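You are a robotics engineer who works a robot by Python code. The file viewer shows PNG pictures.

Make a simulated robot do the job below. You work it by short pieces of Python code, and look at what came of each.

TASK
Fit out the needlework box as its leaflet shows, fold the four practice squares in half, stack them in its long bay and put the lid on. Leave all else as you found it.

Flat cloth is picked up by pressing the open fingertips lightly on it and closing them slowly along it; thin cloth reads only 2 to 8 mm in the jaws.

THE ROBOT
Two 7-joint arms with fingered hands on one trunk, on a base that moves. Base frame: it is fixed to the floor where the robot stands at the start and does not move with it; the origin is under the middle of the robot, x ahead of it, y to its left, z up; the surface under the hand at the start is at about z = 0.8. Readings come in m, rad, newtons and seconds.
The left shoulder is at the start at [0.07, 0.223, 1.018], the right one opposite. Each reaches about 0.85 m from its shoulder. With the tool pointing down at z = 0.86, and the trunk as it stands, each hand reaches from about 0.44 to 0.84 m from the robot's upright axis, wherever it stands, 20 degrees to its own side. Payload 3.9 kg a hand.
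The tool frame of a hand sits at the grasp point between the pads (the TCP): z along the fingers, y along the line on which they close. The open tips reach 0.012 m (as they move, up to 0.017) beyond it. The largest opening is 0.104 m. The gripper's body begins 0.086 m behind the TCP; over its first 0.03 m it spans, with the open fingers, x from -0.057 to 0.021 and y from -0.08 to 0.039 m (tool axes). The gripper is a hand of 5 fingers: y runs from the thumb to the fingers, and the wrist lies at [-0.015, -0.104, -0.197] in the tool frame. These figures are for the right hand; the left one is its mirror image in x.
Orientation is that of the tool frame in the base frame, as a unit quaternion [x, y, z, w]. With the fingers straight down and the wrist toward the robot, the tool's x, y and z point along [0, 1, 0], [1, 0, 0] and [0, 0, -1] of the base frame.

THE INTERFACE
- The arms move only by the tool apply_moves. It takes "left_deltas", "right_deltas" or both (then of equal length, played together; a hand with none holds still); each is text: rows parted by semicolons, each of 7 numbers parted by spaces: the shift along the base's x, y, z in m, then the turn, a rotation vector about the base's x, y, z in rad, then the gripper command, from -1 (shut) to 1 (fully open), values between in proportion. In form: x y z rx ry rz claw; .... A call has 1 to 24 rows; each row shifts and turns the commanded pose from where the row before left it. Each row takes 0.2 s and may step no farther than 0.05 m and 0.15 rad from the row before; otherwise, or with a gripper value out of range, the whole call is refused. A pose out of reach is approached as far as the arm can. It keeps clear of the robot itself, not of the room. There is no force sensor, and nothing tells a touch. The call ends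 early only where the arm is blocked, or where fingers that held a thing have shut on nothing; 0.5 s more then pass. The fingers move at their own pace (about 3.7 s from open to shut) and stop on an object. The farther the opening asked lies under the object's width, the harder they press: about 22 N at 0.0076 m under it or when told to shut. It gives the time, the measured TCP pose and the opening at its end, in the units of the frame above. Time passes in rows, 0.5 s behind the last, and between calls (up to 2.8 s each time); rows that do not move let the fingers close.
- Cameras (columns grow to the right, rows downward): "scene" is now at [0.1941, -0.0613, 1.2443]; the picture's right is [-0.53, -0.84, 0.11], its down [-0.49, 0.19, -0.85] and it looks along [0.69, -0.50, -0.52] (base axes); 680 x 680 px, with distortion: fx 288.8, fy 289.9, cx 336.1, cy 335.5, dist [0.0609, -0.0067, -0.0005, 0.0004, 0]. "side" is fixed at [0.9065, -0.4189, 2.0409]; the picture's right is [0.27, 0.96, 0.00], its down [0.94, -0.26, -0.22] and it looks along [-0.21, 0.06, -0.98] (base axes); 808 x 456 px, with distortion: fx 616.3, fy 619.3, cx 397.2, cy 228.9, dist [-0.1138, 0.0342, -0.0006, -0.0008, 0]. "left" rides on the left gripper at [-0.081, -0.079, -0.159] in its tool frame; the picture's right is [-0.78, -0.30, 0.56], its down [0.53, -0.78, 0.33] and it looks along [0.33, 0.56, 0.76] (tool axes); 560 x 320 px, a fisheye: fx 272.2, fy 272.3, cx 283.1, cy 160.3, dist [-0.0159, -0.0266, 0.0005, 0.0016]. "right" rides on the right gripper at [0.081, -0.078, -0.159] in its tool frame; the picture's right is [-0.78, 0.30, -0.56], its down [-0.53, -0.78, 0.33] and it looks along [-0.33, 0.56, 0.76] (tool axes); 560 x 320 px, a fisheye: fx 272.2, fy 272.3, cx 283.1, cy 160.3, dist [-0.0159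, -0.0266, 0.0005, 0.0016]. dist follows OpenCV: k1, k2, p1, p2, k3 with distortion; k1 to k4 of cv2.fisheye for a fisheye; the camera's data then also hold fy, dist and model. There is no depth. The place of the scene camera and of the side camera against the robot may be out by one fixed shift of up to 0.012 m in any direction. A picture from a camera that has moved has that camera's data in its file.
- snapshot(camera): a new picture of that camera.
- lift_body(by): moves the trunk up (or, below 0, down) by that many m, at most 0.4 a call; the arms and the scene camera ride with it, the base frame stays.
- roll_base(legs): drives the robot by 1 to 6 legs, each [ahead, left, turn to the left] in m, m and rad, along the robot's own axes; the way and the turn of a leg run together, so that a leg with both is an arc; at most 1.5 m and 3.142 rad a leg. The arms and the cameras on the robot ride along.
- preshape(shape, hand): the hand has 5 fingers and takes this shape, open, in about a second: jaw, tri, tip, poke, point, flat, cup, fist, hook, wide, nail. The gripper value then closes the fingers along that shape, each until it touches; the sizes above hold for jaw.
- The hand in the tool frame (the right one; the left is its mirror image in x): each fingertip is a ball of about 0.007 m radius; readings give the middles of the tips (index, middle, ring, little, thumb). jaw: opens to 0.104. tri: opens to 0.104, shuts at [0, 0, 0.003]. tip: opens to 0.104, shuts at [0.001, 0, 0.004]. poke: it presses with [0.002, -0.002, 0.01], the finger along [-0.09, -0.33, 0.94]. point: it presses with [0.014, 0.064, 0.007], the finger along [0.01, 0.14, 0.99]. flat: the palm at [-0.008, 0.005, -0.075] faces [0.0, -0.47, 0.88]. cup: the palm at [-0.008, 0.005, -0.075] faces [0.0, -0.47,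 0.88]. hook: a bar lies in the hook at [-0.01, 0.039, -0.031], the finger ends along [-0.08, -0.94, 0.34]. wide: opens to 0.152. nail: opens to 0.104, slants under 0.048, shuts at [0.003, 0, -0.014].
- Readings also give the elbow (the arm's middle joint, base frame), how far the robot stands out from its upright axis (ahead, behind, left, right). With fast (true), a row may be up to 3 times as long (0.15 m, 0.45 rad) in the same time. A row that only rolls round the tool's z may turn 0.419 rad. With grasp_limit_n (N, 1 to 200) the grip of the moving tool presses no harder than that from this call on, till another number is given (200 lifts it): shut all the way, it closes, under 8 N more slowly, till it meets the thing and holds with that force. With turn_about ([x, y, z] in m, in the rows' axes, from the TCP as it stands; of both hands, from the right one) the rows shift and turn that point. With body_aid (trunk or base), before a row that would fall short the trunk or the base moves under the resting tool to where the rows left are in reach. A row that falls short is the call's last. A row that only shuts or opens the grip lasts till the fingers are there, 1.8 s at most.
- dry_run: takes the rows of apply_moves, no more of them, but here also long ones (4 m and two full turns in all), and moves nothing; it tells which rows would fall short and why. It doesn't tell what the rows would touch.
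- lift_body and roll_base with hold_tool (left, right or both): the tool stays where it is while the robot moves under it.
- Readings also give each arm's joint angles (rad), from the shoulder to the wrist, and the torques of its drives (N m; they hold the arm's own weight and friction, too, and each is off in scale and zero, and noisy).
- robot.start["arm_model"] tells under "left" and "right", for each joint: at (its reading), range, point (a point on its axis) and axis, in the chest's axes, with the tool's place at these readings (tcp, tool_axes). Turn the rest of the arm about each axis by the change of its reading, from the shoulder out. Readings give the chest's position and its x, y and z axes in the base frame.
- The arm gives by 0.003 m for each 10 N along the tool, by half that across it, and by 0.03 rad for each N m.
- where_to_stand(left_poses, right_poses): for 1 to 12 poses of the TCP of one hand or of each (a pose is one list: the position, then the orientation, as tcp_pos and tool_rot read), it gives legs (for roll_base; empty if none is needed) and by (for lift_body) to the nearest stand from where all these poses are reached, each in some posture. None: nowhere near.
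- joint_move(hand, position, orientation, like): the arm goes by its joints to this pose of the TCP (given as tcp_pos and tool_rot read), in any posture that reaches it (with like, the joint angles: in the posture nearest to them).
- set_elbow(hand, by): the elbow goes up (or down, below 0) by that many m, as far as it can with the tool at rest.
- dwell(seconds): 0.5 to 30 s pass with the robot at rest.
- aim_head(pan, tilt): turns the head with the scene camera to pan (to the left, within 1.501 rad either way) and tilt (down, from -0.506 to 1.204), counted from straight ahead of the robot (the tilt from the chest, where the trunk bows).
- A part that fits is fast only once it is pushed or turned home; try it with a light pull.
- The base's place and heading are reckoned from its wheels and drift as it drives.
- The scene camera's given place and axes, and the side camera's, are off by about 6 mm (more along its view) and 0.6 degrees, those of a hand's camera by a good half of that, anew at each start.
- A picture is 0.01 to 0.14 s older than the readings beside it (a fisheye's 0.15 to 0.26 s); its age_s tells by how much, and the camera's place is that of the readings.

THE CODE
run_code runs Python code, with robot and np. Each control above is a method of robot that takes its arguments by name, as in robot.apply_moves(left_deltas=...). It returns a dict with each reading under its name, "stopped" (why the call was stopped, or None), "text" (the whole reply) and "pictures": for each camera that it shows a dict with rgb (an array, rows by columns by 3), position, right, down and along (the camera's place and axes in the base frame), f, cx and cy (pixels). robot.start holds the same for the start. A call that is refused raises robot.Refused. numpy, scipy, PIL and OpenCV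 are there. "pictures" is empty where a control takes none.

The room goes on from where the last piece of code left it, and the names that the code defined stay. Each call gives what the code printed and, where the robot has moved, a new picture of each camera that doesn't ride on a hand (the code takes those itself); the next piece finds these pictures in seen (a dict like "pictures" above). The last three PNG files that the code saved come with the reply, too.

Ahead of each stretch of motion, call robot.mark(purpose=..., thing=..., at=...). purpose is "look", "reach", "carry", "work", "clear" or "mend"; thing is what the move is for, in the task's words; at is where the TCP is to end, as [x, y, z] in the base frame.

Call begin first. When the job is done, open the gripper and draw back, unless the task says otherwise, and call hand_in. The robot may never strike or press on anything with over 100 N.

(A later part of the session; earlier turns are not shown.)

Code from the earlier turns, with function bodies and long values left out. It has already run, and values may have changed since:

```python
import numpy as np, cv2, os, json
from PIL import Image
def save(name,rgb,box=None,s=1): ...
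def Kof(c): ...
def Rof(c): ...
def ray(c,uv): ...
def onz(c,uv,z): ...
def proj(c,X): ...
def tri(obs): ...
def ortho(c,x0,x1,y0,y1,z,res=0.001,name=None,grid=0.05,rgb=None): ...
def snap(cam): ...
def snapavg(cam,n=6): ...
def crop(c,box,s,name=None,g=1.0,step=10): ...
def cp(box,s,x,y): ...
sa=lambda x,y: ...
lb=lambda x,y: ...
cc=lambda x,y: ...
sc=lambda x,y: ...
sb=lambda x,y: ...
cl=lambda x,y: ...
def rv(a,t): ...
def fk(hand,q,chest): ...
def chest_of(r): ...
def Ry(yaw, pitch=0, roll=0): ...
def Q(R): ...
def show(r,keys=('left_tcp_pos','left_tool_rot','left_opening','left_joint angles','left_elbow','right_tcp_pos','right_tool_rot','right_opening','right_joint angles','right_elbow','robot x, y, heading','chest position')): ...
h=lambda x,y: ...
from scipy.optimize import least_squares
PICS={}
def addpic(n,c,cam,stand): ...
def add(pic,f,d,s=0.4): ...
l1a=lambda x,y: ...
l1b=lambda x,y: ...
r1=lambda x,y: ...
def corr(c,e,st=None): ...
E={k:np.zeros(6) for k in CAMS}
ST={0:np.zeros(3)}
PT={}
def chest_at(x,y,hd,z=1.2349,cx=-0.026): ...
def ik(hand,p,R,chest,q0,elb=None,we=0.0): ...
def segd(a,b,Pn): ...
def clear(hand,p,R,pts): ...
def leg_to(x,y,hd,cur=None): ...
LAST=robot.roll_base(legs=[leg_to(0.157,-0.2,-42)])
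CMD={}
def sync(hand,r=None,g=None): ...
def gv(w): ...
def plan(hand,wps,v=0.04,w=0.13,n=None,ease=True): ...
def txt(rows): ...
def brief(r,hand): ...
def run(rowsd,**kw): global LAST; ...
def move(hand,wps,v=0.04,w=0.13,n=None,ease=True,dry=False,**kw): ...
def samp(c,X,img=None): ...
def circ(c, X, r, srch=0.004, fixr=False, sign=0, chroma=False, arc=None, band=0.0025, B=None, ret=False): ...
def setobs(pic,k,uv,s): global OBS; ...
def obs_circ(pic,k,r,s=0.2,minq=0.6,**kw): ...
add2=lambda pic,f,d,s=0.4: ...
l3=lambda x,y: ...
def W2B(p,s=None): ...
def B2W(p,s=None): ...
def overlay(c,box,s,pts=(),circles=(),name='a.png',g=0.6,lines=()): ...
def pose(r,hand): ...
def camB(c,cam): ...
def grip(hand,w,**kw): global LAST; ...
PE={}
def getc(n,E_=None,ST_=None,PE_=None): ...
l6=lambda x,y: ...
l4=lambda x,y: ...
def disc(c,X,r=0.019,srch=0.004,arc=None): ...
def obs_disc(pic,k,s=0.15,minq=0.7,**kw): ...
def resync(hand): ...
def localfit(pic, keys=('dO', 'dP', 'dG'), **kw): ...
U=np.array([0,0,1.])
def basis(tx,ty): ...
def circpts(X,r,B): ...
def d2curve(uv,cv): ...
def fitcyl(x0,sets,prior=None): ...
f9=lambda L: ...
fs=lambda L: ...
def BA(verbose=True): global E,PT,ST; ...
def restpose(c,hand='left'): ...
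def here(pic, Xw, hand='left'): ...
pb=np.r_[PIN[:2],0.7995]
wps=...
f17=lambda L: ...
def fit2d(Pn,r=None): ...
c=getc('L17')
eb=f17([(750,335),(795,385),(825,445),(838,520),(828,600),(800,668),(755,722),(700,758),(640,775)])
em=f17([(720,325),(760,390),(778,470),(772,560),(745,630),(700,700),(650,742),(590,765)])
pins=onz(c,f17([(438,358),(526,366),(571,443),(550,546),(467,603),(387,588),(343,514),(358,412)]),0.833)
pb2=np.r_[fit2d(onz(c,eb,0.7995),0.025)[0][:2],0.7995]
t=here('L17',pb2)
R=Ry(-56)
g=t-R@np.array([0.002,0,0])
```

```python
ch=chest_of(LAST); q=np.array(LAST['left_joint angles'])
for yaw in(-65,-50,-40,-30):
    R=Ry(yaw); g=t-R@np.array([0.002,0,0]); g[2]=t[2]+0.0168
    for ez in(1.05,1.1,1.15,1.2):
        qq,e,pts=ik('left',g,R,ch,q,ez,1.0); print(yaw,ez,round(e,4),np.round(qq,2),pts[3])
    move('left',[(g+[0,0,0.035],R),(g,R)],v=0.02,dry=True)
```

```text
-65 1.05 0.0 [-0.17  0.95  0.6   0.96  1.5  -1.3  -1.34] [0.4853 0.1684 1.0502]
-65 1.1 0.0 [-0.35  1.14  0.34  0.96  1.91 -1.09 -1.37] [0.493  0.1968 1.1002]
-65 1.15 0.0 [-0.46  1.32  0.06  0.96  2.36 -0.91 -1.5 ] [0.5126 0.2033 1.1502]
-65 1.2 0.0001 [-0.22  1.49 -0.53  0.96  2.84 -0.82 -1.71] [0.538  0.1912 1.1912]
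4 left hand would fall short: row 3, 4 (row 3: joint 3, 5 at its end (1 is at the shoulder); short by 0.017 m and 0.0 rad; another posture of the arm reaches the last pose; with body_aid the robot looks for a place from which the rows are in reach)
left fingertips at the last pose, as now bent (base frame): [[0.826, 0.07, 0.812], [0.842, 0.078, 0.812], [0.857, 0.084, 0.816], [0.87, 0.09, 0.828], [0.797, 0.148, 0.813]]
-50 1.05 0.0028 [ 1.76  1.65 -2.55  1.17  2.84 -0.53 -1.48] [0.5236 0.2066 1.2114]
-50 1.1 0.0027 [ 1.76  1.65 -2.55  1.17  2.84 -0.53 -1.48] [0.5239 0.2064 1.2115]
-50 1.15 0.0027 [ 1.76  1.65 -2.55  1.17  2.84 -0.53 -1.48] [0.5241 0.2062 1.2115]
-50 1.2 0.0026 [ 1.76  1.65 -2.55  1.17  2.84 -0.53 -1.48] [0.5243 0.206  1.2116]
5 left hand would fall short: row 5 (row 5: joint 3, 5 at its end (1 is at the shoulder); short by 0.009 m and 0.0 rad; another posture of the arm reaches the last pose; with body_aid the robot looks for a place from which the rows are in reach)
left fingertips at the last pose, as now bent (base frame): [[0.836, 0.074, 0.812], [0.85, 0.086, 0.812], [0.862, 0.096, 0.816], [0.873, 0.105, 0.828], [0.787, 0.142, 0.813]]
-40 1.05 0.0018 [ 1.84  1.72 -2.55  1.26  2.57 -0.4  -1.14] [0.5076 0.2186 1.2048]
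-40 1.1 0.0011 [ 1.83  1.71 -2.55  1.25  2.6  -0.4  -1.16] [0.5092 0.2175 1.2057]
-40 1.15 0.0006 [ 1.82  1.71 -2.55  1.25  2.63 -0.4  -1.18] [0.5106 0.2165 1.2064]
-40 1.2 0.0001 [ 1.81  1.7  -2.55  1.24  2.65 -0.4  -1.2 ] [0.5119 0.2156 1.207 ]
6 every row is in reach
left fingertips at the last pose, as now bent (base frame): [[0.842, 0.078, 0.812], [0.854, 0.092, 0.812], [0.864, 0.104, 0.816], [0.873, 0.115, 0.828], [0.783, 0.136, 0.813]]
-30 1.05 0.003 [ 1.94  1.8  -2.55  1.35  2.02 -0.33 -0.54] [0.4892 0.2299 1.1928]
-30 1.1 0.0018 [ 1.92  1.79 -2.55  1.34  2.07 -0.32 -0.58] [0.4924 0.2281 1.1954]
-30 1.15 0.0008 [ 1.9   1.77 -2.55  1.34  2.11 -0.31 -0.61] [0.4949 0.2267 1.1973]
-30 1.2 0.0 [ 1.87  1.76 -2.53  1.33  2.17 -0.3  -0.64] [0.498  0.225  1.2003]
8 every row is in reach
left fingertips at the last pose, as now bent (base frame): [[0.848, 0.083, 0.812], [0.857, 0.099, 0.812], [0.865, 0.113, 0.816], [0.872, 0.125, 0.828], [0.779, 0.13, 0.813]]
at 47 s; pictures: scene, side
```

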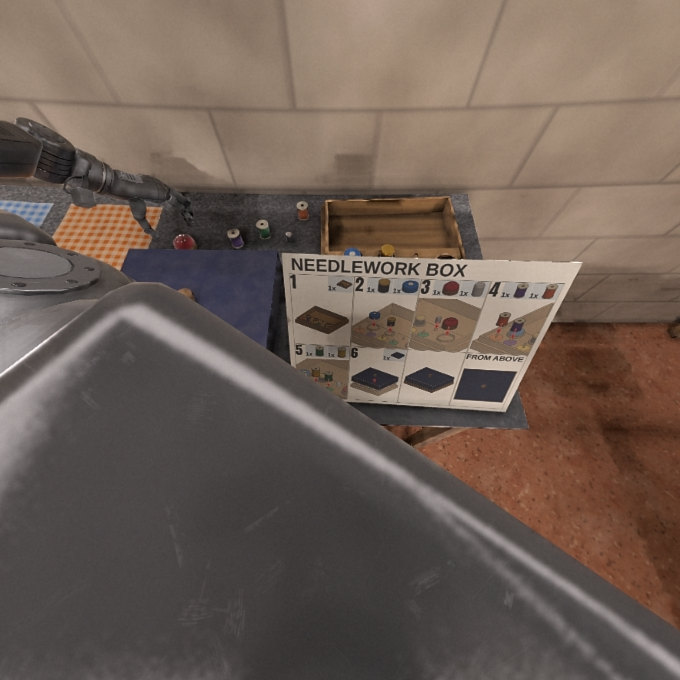

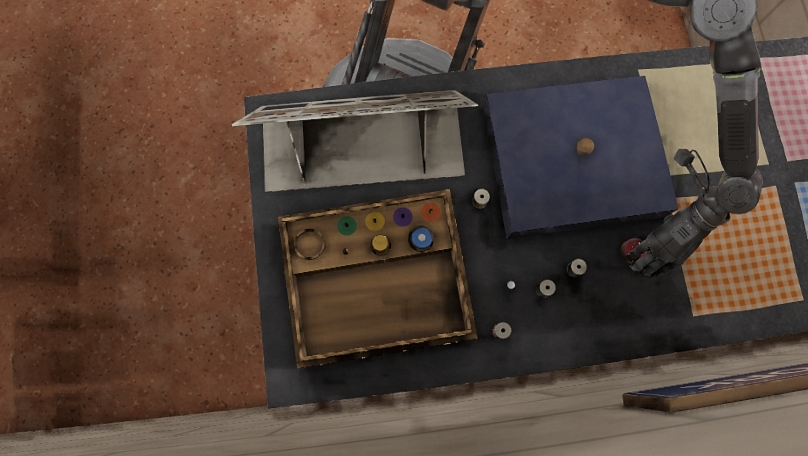

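```python
R=Ry(-62); g=t-R@np.array([0.002,0,0]); g[2]=t[2]+0.0175
robot.mark(purpose='reach',thing='pincushion',at=g.tolist())
LAST=robot.set_elbow(hand='left',by=-0.08); brief(LAST,'left')
move('left',[(g+[0,0,0.025],R),(g,R)],v=0.02,dry=True)
```

```text
left t49.7 stop None tcp [0.8155 0.1123 0.871 ] err mm [ 0.   0.1 -1. ] rot err deg [-0.25  0.06 -0.18] open 0.0688 elb [0.518, 0.207, 1.206] q [ 1.99  1.69 -2.53  1.05  2.58 -0.9  -1.52]
4 left hand would fall short: row 3, 4 (row 3: joint 3, 5 at its end (1 is at the shoulder); short by 0.014 m and 0.0 rad; another posture of the arm reaches the last pose; with body_aid the robot looks for a place from which the rows are in reach)
left fingertips at the last pose, as now bent (base frame): [[0.828, 0.071, 0.813], [0.844, 0.079, 0.813], [0.858, 0.087, 0.817], [0.871, 0.093, 0.829], [0.795, 0.147, 0.814]]
at 50 s; pictures: scene, side
```

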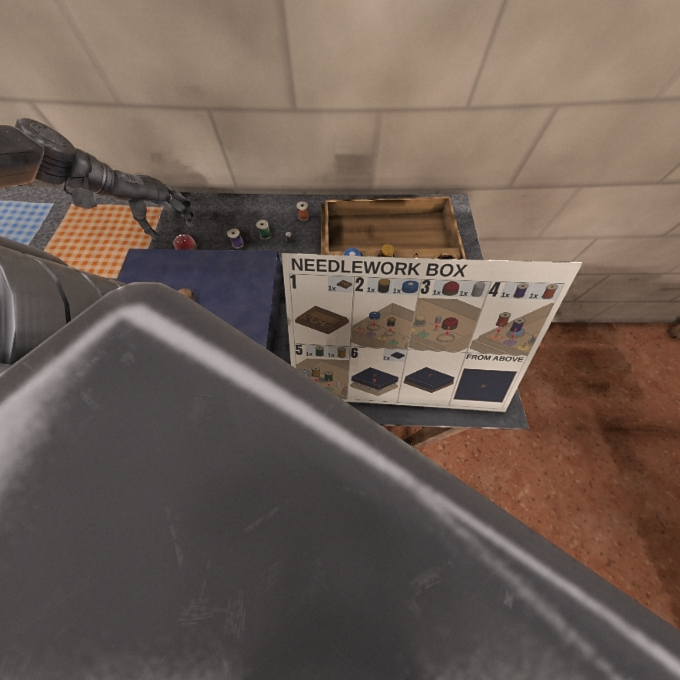

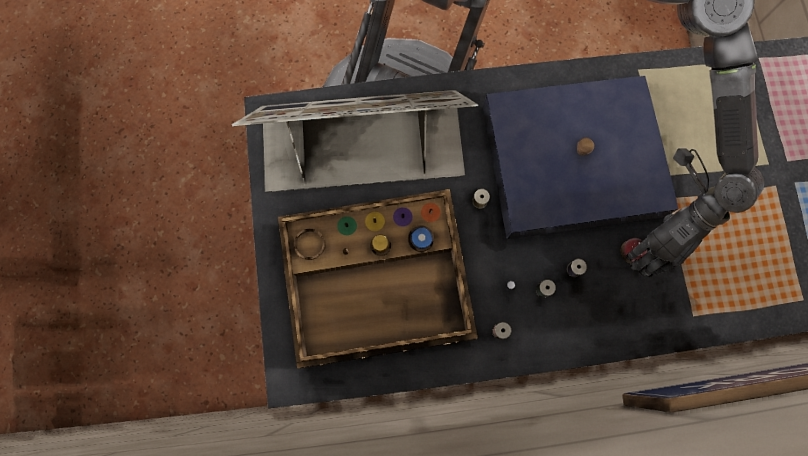

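```python
R=Ry(-38); g=t-R@np.array([0.002,0,0]); g[2]=t[2]+0.0175
wps=[(g+[0,0,0.042],R,gv(0.066)),(g,R)]
rows,_=plan('left',wps,v=0.02); d=robot.dry_run(left_deltas=txt(rows))['text']; print(d)
if d.startswith('every'):
    move('left',wps,v=0.02)
```

```text
every row is in reach
left fingertips at the last pose, as now bent (base frame): [[0.843, 0.079, 0.813], [0.854, 0.093, 0.813], [0.864, 0.106, 0.817], [0.873, 0.117, 0.829], [0.782, 0.135, 0.814]]
left t51.5 stop None tcp [0.8147 0.1097 0.8171] err mm [ 0.5  0.5 -0.2] rot err deg [-0.41  0.31 -0.2 ] open 0.0652 elb [0.513, 0.211, 1.208] q [ 1.84  1.69 -2.59  1.23  2.69 -0.38 -1.2 ]
at 52 s; pictures: scene, side
```

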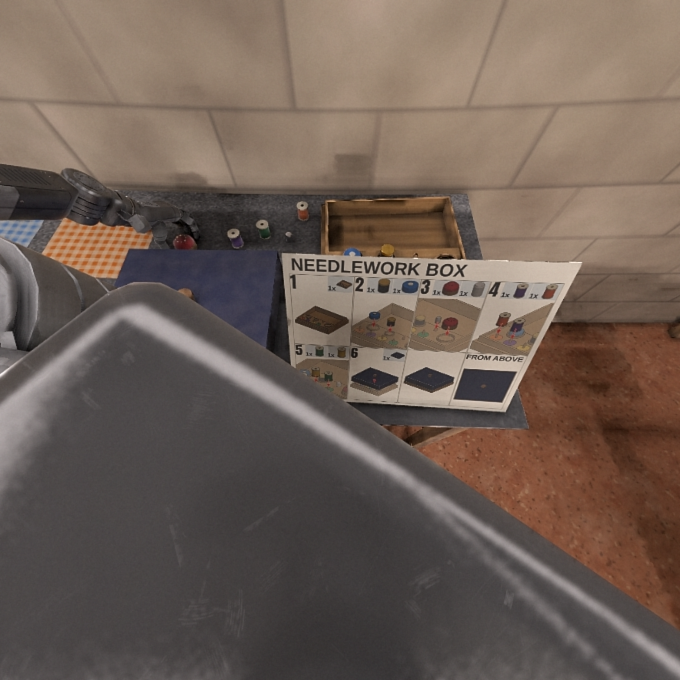

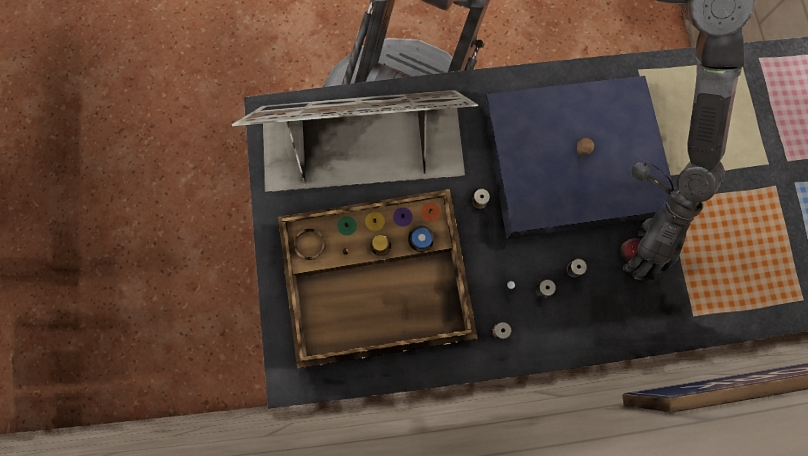

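```python
addpic('L18',snapavg('left',6),'left',1); c=camB(PICS['L18']['c'],'left'); p,R=pose(LAST,'left')
tips=np.array(LAST['left_fingertips'])@R.T+p
overlay(c,(225,150,345,270),9,circles=[(t,0.025),(t+U*0.017,0.025),(t+U*0.0335,0.0123)]+[(x,0.007,Rof(c).T) for x in tips],name='b.png');
```

```text
at 52 s; pictures: b.png
```

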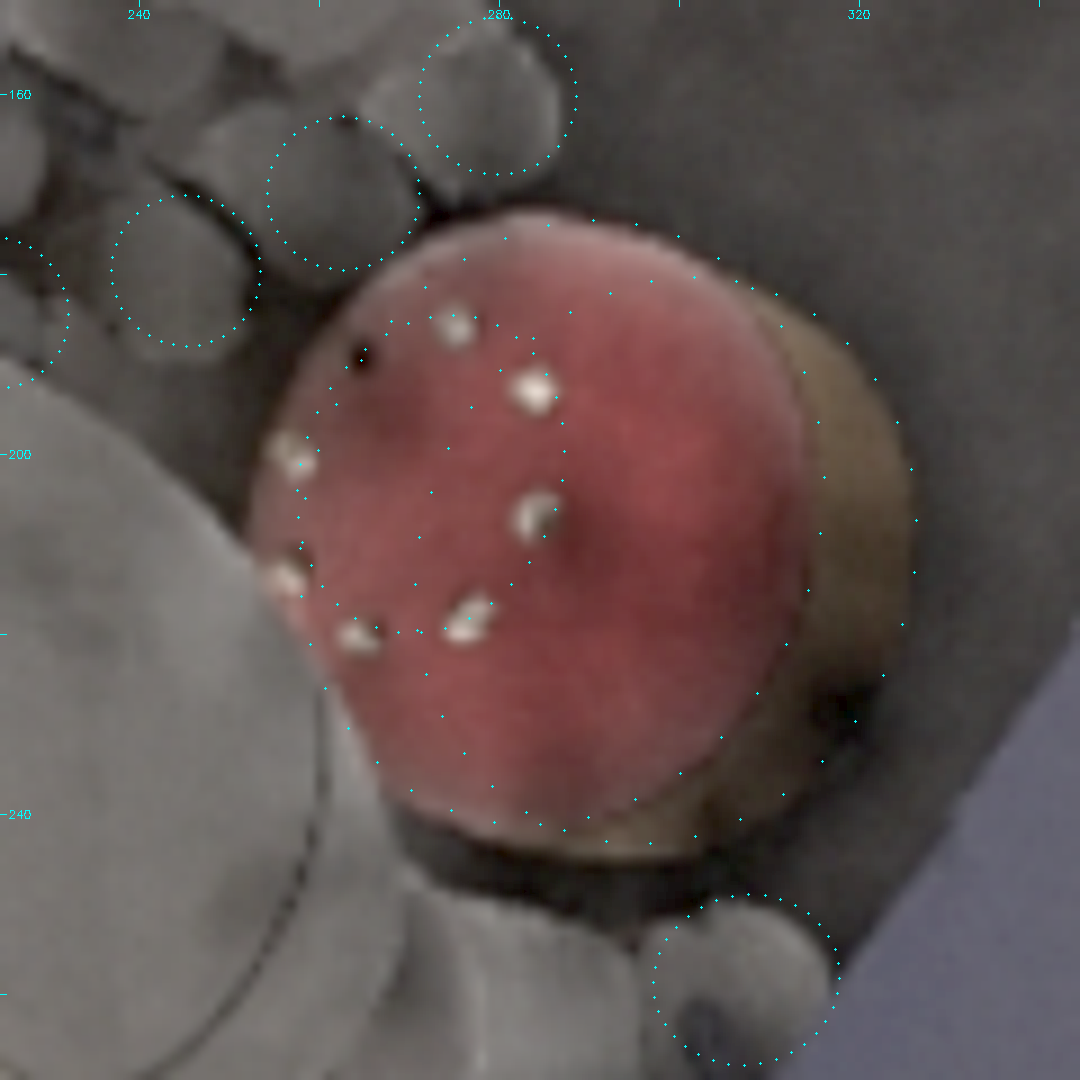

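```python
grip('left',0.041)
```

```text
left t53.1 stop None tcp [0.8144 0.1096 0.8171] err mm [ 0.2  0.4 -0.2] rot err deg [-0.41  0.31 -0.2 ] open 0.0432 elb [0.513, 0.211, 1.208] q [ 1.84  1.69 -2.59  1.23  2.68 -0.38 -1.2 ]
   tips [[-0.0058, 0.0308, 0.0041], [0.0105, 0.0303, 0.0029], [0.0282, 0.0243, 0.0005], [0.0416, 0.0262, -0.0119], [0.0003, -0.0281, 0.003]]
at 53 s; pictures: scene, side
```

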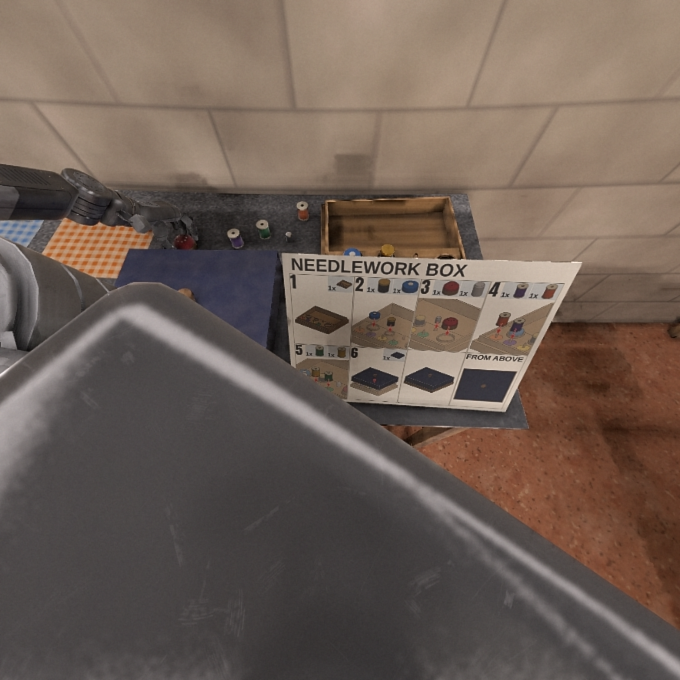

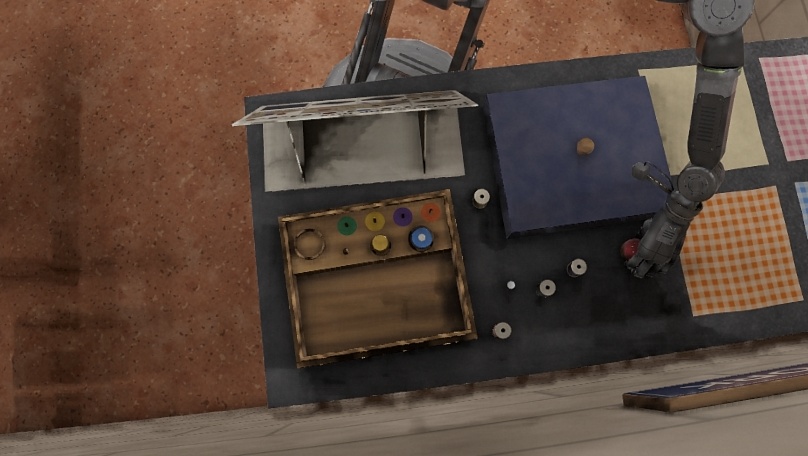

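```python
addpic('L19',snapavg('left',6),'left',1); c=camB(PICS['L19']['c'],'left'); p,R=pose(LAST,'left'); zg=p[2]
tips=np.array(LAST['left_fingertips'])@R.T+p
C,rr,e,q_=circ(c,t,0.0252,srch=0.004,fixr=True,arc=[(130,270)],band=0.0015); print(C,e,q_); held=R.T@(C-p); print('held',held)
overlay(c,(225,150,345,270),9,circles=[(C,0.0252),(C+U*0.019,0.025),(C+U*0.036,0.0123)]+[(x,0.007,Rof(c).T) for x in tips],name='b.png');
R=Ry(-75); g=W2B(PT['rP'])-R@held; p=CMD['left'][0]
wps=[(p+[0,0,0.05],),([0.81,0.02,0.92],Ry(-45)),([0.77,-0.25,0.94],Ry(-62)),([0.68,-0.47,0.93],Ry(-73)),([g[0],g[1],0.90],R)]
move('left',wps,dry=True)
```

```text
[0.8168 0.1094 0.7998] 0.0001157886876259305 0.8085106382978723
held [0.0015 0.002  0.0173]
22 every row is in reach
left fingertips at the last pose, as now bent (base frame): [[0.626, -0.55, 0.896], [0.642, -0.544, 0.896], [0.657, -0.534, 0.899], [0.671, -0.532, 0.911], [0.617, -0.491, 0.896]]
at 53 s; pictures: scene, side, b.png
```

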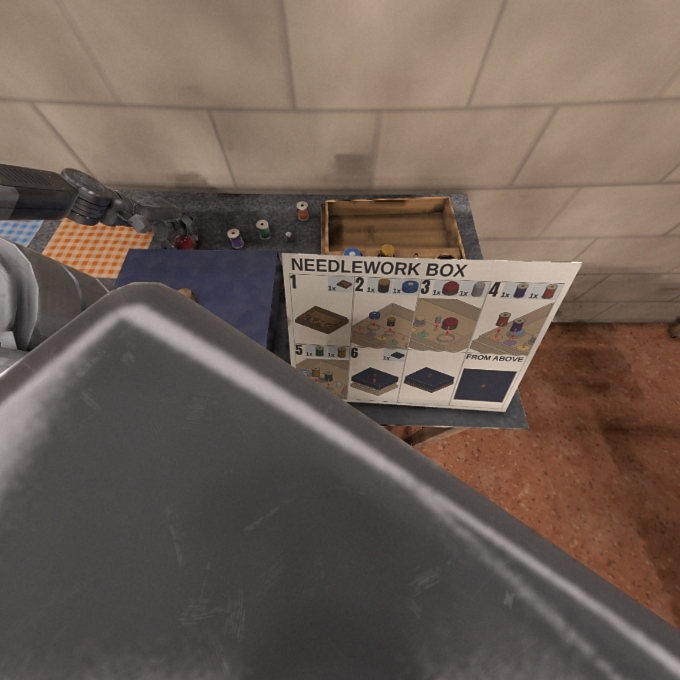

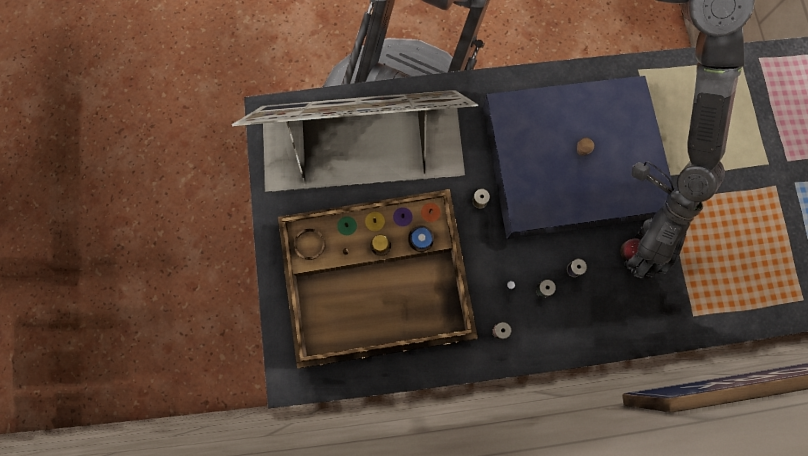

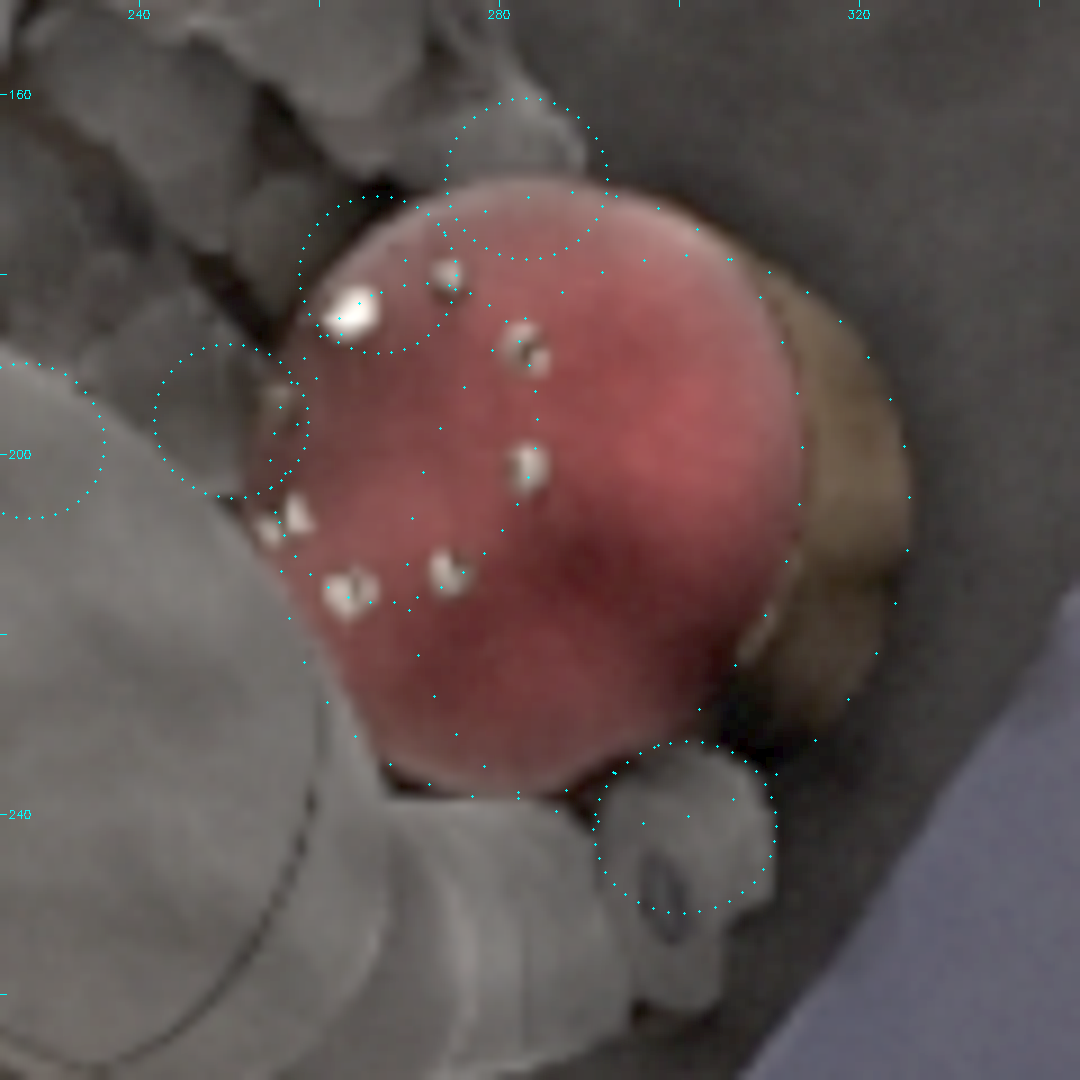

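```python
def clnow(hand='left'):
    p,R,pts,_=fk(hand,LAST[hand+'_joint angles'],chest_of(LAST)); d=clear(hand,p,R,pts); print('   clear',{k:round(float(v),3) for k,v in d.items()}); return min(d.values())
robot.mark(purpose='carry',thing='pincushion',at=[g[0],g[1],0.867])
move('left',wps[:2]+[([0.745,-0.34,0.94],Ry(-66))]); clnow()
if LAST['left_elbow'][2]>1.13 and clnow()>0.04:
    move('left',wps[3:]); clnow()
    if clnow()>0.025: move('left',[([g[0],g[1],0.882],R)],v=0.008); clnow()
```

```text
left t56.6 stop None tcp [ 0.7455 -0.3414  0.9389] err mm [ 0.5 -1.4 -1.1] rot err deg [-0.3   0.29  0.01] open 0.0432 elb [0.627, 0.041, 1.207] q [ 1.46  1.07 -1.71  1.64  1.34 -0.7   0.26]
   clear {'up': 0.167, 'fore': 0.138, 'hand': 0.168, 'cam': 0.114}
   clear {'up': 0.167, 'fore': 0.138, 'hand': 0.168, 'cam': 0.114}
left t59.3 stop None tcp [ 0.6241 -0.5188  0.8987] err mm [ 0.9 -0.8 -1.3] rot err deg [-0.04  0.34  0.06] open 0.0436 elb [0.627, -0.121, 1.175] q [ 1.39  0.56 -1.72  1.48  1.1  -0.72  0.56]
   clear {'up': 0.077, 'fore': 0.081, 'hand': 0.09, 'cam': 0.027}
   clear {'up': 0.077, 'fore': 0.081, 'hand': 0.09, 'cam': 0.027}
left t60.3 stop None tcp [ 0.6238 -0.5182  0.8809] err mm [ 0.6 -0.2 -1.1] rot err deg [-0.04  0.34 -0.07] open 0.0432 elb [0.625, -0.122, 1.165] q [ 1.36  0.55 -1.73  1.45  1.07 -0.7   0.57]
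   clear {'up': 0.069, 'fore': 0.074, 'hand': 0.087, 'cam': 0.03}
at 60 s; pictures: scene, side
```

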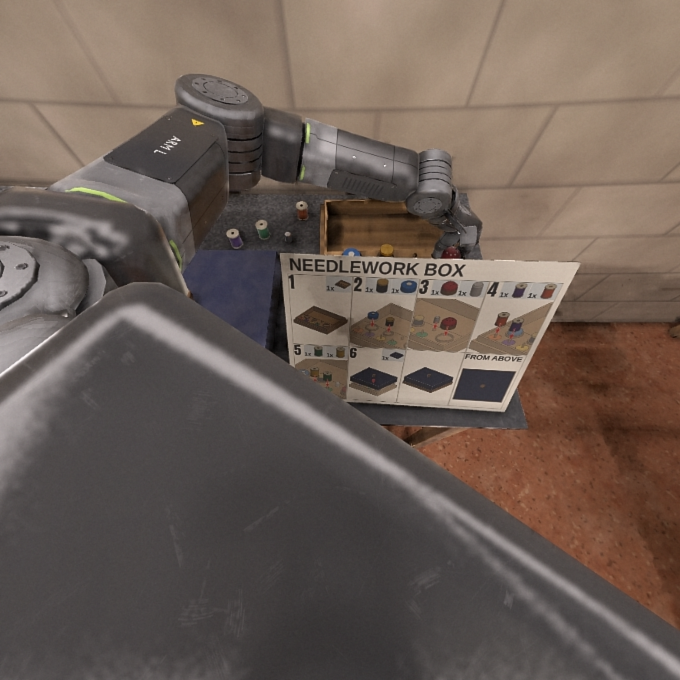

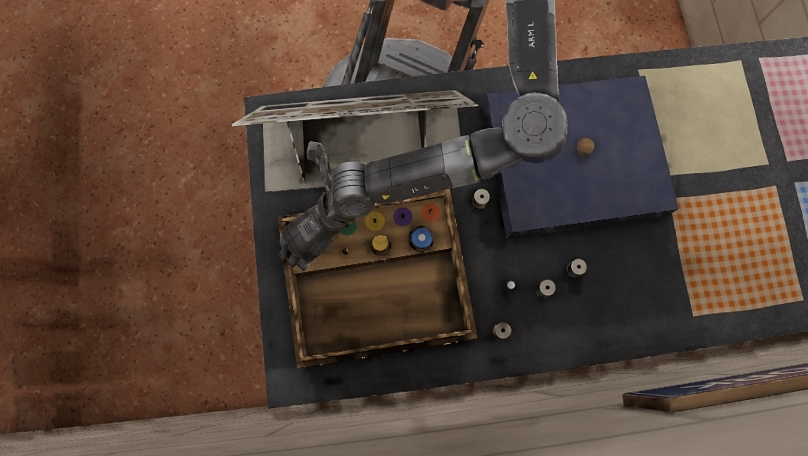

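```python
addpic('L20',snapavg('left',6),'left',1); c=localfit('L20'); p,R=pose(LAST,'left')
for n in('L3','S0','L6','L9','L10','L1'):
    print(n,circ(getc(n),np.r_[PT['rP'][:2],PT['dO'][2]+0.0055],0.0263,srch=0.002,sign=1,band=0.0012))
print(PT['rP'],PT['dO'],PT['post'])
Xb=B2W(p+R@held)
C,rr,e,q_=circ(c,Xb,0.0252,srch=0.003,fixr=True,arc=[(100,230)],band=0.0012); print(Xb,C,e,q_)
rp=np.r_[PT['rP'][:2],PT['dO'][2]]
overlay(c,(235,150,355,270),9,circles=[(Xb,0.0252),(Xb+U*0.019,0.025),(rp+U*0.006,0.0263),(rp+U*0.006,0.030)],name='b.png',g=0.5)
save('a.png',(255*(c['rgb']/255.)**0.7).astype(np.uint8),None,2.5)
```

```text
L20 [] [0. 0. 0. 0. 0. 0.]
L3 (array([ 0.6311, -0.5206,  0.8565]), np.float64(0.026210076946972444), 0.0002113102603901896, 0.5777777777777777)
S0 (array([ 0.6303, -0.52  ,  0.8565]), np.float64(0.026721038566344658), 0.00018618477126537865, 0.5333333333333333)
L6 (array([ 0.6306, -0.5211,  0.8565]), np.float64(0.026314226862231088), 0.00024070773394242045, 0.5444444444444444)
L9 (array([ 0.6309, -0.5215,  0.8565]), np.float64(0.026418966302853585), 0.00015136402308775151, 0.5777777777777777)
L10 (array([ 0.6307, -0.5213,  0.8565]), np.float64(0.02635982859907446), 0.00021977462427703702, 0.6)
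L1 (array([ 0.6313, -0.5209,  0.8565]), np.float64(0.026353354263061304), 0.00016054742319051088, 0.43333333333333335)
[ 0.6295 -0.5193  0.8543] [ 0.6327 -0.2722  0.851 ] [ 0.6638 -0.4548  0.864 ]
[ 0.63   -0.5196  0.8636] [ 0.6286 -0.5174  0.8636] 0.00014505874135287145 0.9090909090909091
at 60 s; pictures: b.png, a.png
```

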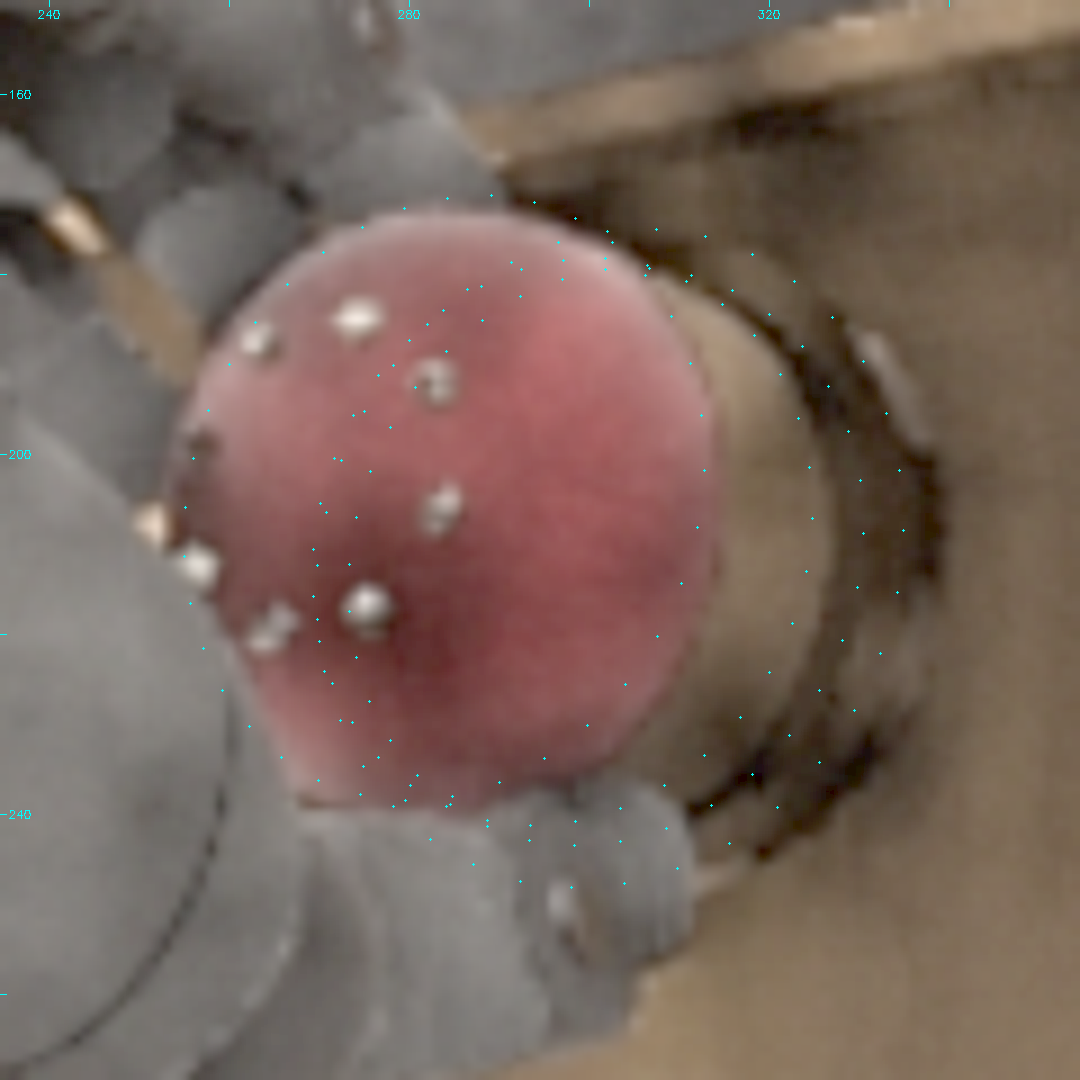

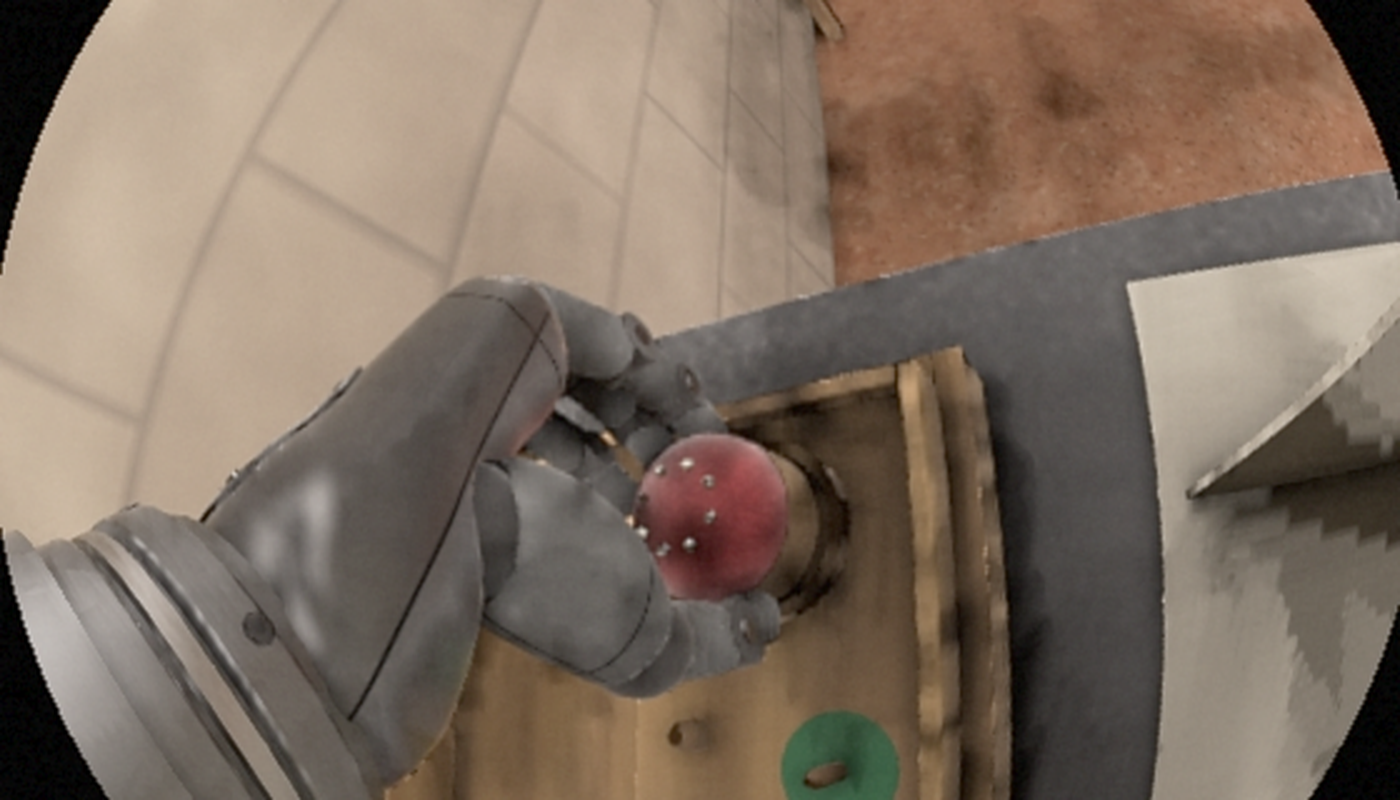

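```python
def visarc(c,X,r,m=4):
    a=np.arange(0,360,10); uv=proj(c,np.array(X)+r*np.c_[np.cos(np.radians(a)),np.sin(np.radians(a)),0*a]); ok=(uv[:,1]<c['rgb'].shape[0]-m)&(uv[:,1]>m)&(uv[:,0]>m)&(uv[:,0]<c['rgb'].shape[1]-m)
    return [(x,x+10) for x,o,o2 in zip(a,ok,np.roll(ok,-1)) if o and o2]
def localfit(pic,keys=('dO','dP','dG'),arcs={},extra=(),**kw):
    PE[pic]=np.zeros(6); c=getc(pic); ob=list(extra)
    for k in keys:
        arc=arcs.get(k) or visarc(c,PT[k],0.023)
        if len(arc)>=18 or k in arcs:
            C,rr,e,q=disc(c,PT[k],arc=arc,**kw)
            if q>0.7: ob.append((PT[k],proj(c,C),k,np.round((C-PT[k])[:2]*1000,1),round(float(rr),4)))
    def f(e):
        cc_=getc(pic,PE_={pic:e}); return np.concatenate([(proj(cc_,o[0])-o[1])/0.15 for o in ob]+[e/np.array([.001]*3+[.0015]*3)])
    PE[pic]=least_squares(f,np.zeros(6),x_scale=0.001).x; print(pic,[o[2:] for o in ob],np.round(PE[pic]*1000,2))
    return getc(pic)
c=localfit('L20'); rp[:2]=[0.6308,-0.521]
C,rr,e,q_=circ(c,Xb,0.0252,srch=0.004,fixr=True,arc=[(100,230)],band=0.0012); print(C,e,q_,'need',(rp-C)[:2]*1000)
overlay(c,(235,150,355,270),9,circles=[(C,0.0252),(C+U*0.019,0.025),(rp+U*0.0055,0.0263),(rp+U*0.0055,0.030),(rp,0.030)],name='b.png',g=0.5);
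```

```text
L20 [('dG', array([-2.3, -0.1]), 0.0186)] [-1.87  0.28  0.24 -0.05 -0.76  0.48]
[ 0.6309 -0.5176  0.8636] 0.00014246096378284917 0.9090909090909091 need [-0.0668 -3.3637]
at 60 s; pictures: b.png
```

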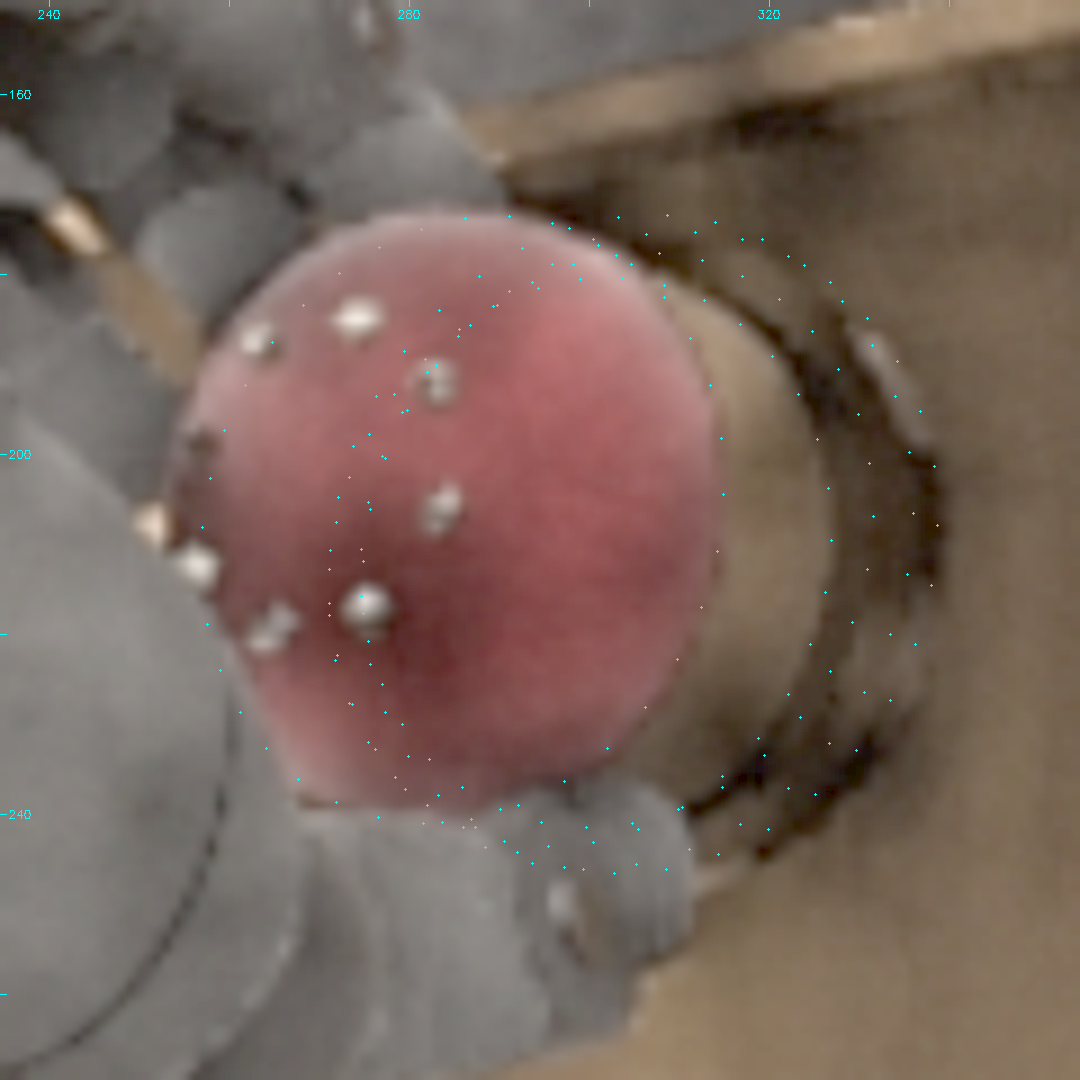

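```python
f20=lambda L:np.array([cp((235,150),9,*p) for p in L])
e_=f20([(880,335),(920,410),(940,460),(945,520),(940,580),(915,715),(885,755),(850,795),(810,828),(770,855)])
for r_ in(None,0.030,0.0305): print(r_,fit2d(onz(c,e_,rp[2]),r_))
ims=[]
for n in('L3','L9','S0'):
    ims.append(ortho(getc(n),0.585,0.675,-0.565,-0.475,rp[2]+0.0055,0.0002,None,grid=0,rgb=(255*(PICS[n]['c']['rgb']/255.)**0.7).astype(np.uint8)))
    for r_ in(0.0263,0.0302):
        for a in np.radians(np.arange(0,360,10)): cv2.circle(ims[-1],(int(round((-0.475-rp[1]-r_*np.sin(a))/0.0002)),int(round((0.675-rp[0]-r_*np.cos(a))/0.0002))),1,(0,255,255),-1)
Image.fromarray(np.hstack(ims)).save('a.png')
overlay(c,(230,250,400,320),8,pts=[PT['post'],PT['pG'],PT['dG']],circles=[(PT['dG'],0.0188),(np.r_[PT['post'][:2],rp[2]],0.0048)],name='b.png');
```

```text
None (array([ 0.6303, -0.5189,  0.0301]), np.float64(0.0007969912765046321))
0.03 (array([ 0.6301, -0.5188,  0.03  ]), np.float64(0.0007790153358787182))
0.0305 (array([ 0.6307, -0.519 ,  0.0305]), np.float64(0.0008408090626840711))
at 60 s; pictures: a.png, b.png
```

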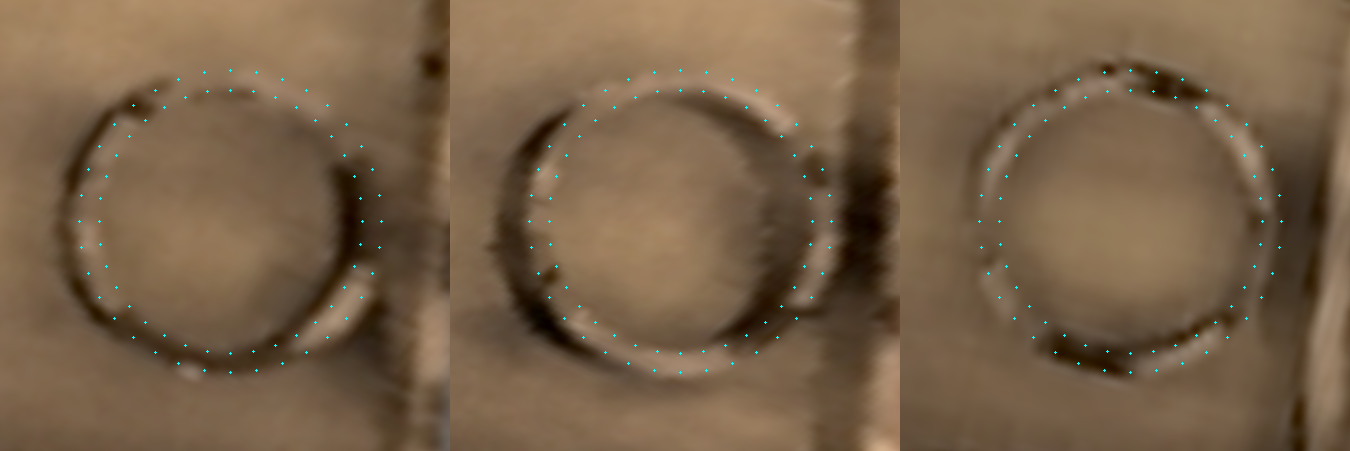

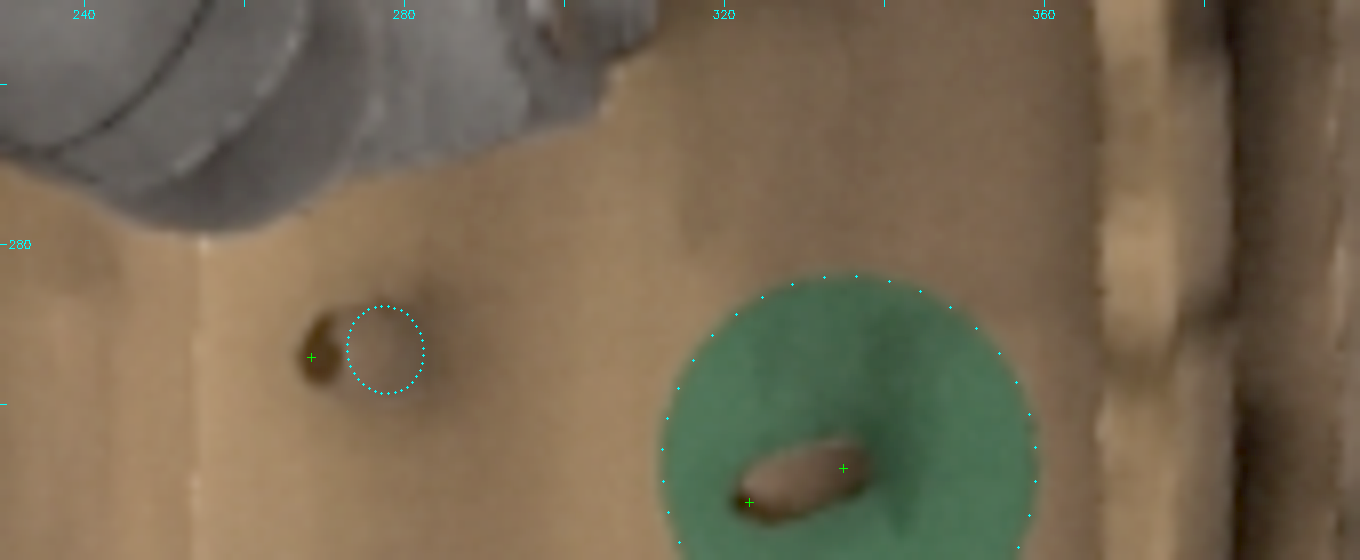

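```python
rp[:2]=[0.6305,-0.5197]
cm=CMD['left'][0]+np.array([-0.0004,-0.0021,0]); cm[2]=0.8765
move('left',[(cm,)],v=0.003)
```

```text
left t61.2 stop None tcp [ 0.6233 -0.5206  0.8756] err mm [ 0.5 -0.5 -0.9] rot err deg [-0.04  0.34 -0.07] open 0.0432 elb [0.623, -0.125, 1.162] q [ 1.35  0.54 -1.73  1.44  1.06 -0.69  0.56]
at 61 s; pictures: scene, side
```

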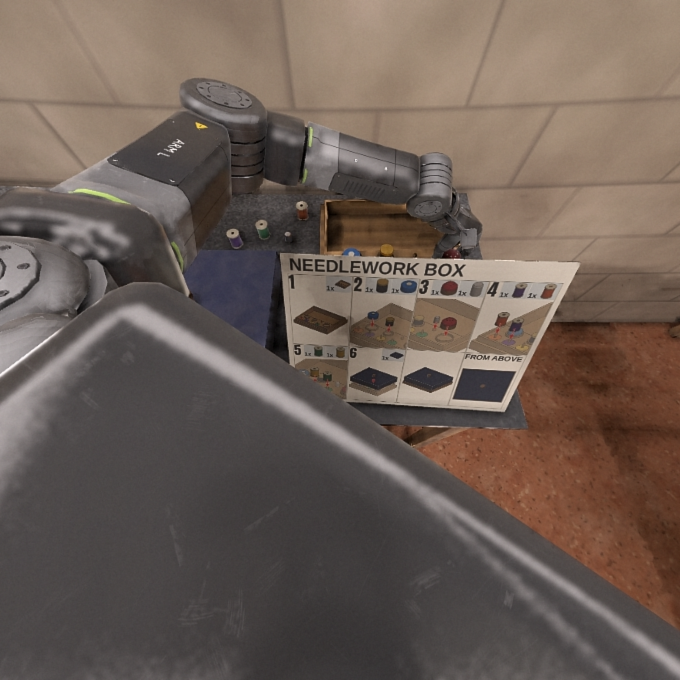

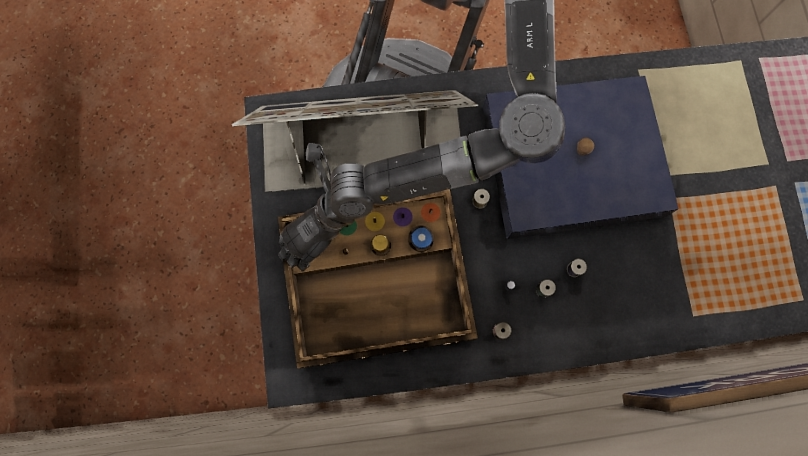

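```python
addpic('L21',snapavg('left',6),'left',1); c=localfit('L21'); p,R=pose(LAST,'left'); Xb=B2W(p+R@held)
C,rr,e,q_=circ(c,Xb,0.0252,srch=0.004,fixr=True,arc=[(100,230)],band=0.0012); print(C,e,q_,'need',(rp-C)[:2]*1000)
overlay(c,(235,150,355,270),9,circles=[(C,0.0252),(rp+U*0.0055,0.030),(rp,0.030)],name='b.png',g=0.45);
```

```text
L21 [('dG', array([-1.7, -0.4]), 0.0188)] [-1.37  0.46 -0.01 -0.18 -0.52  0.37]
[ 0.6299 -0.5197  0.8583] 0.00016705837241696303 0.7045454545454546 need [0.563  0.0204]
at 61 s; pictures: b.png
```

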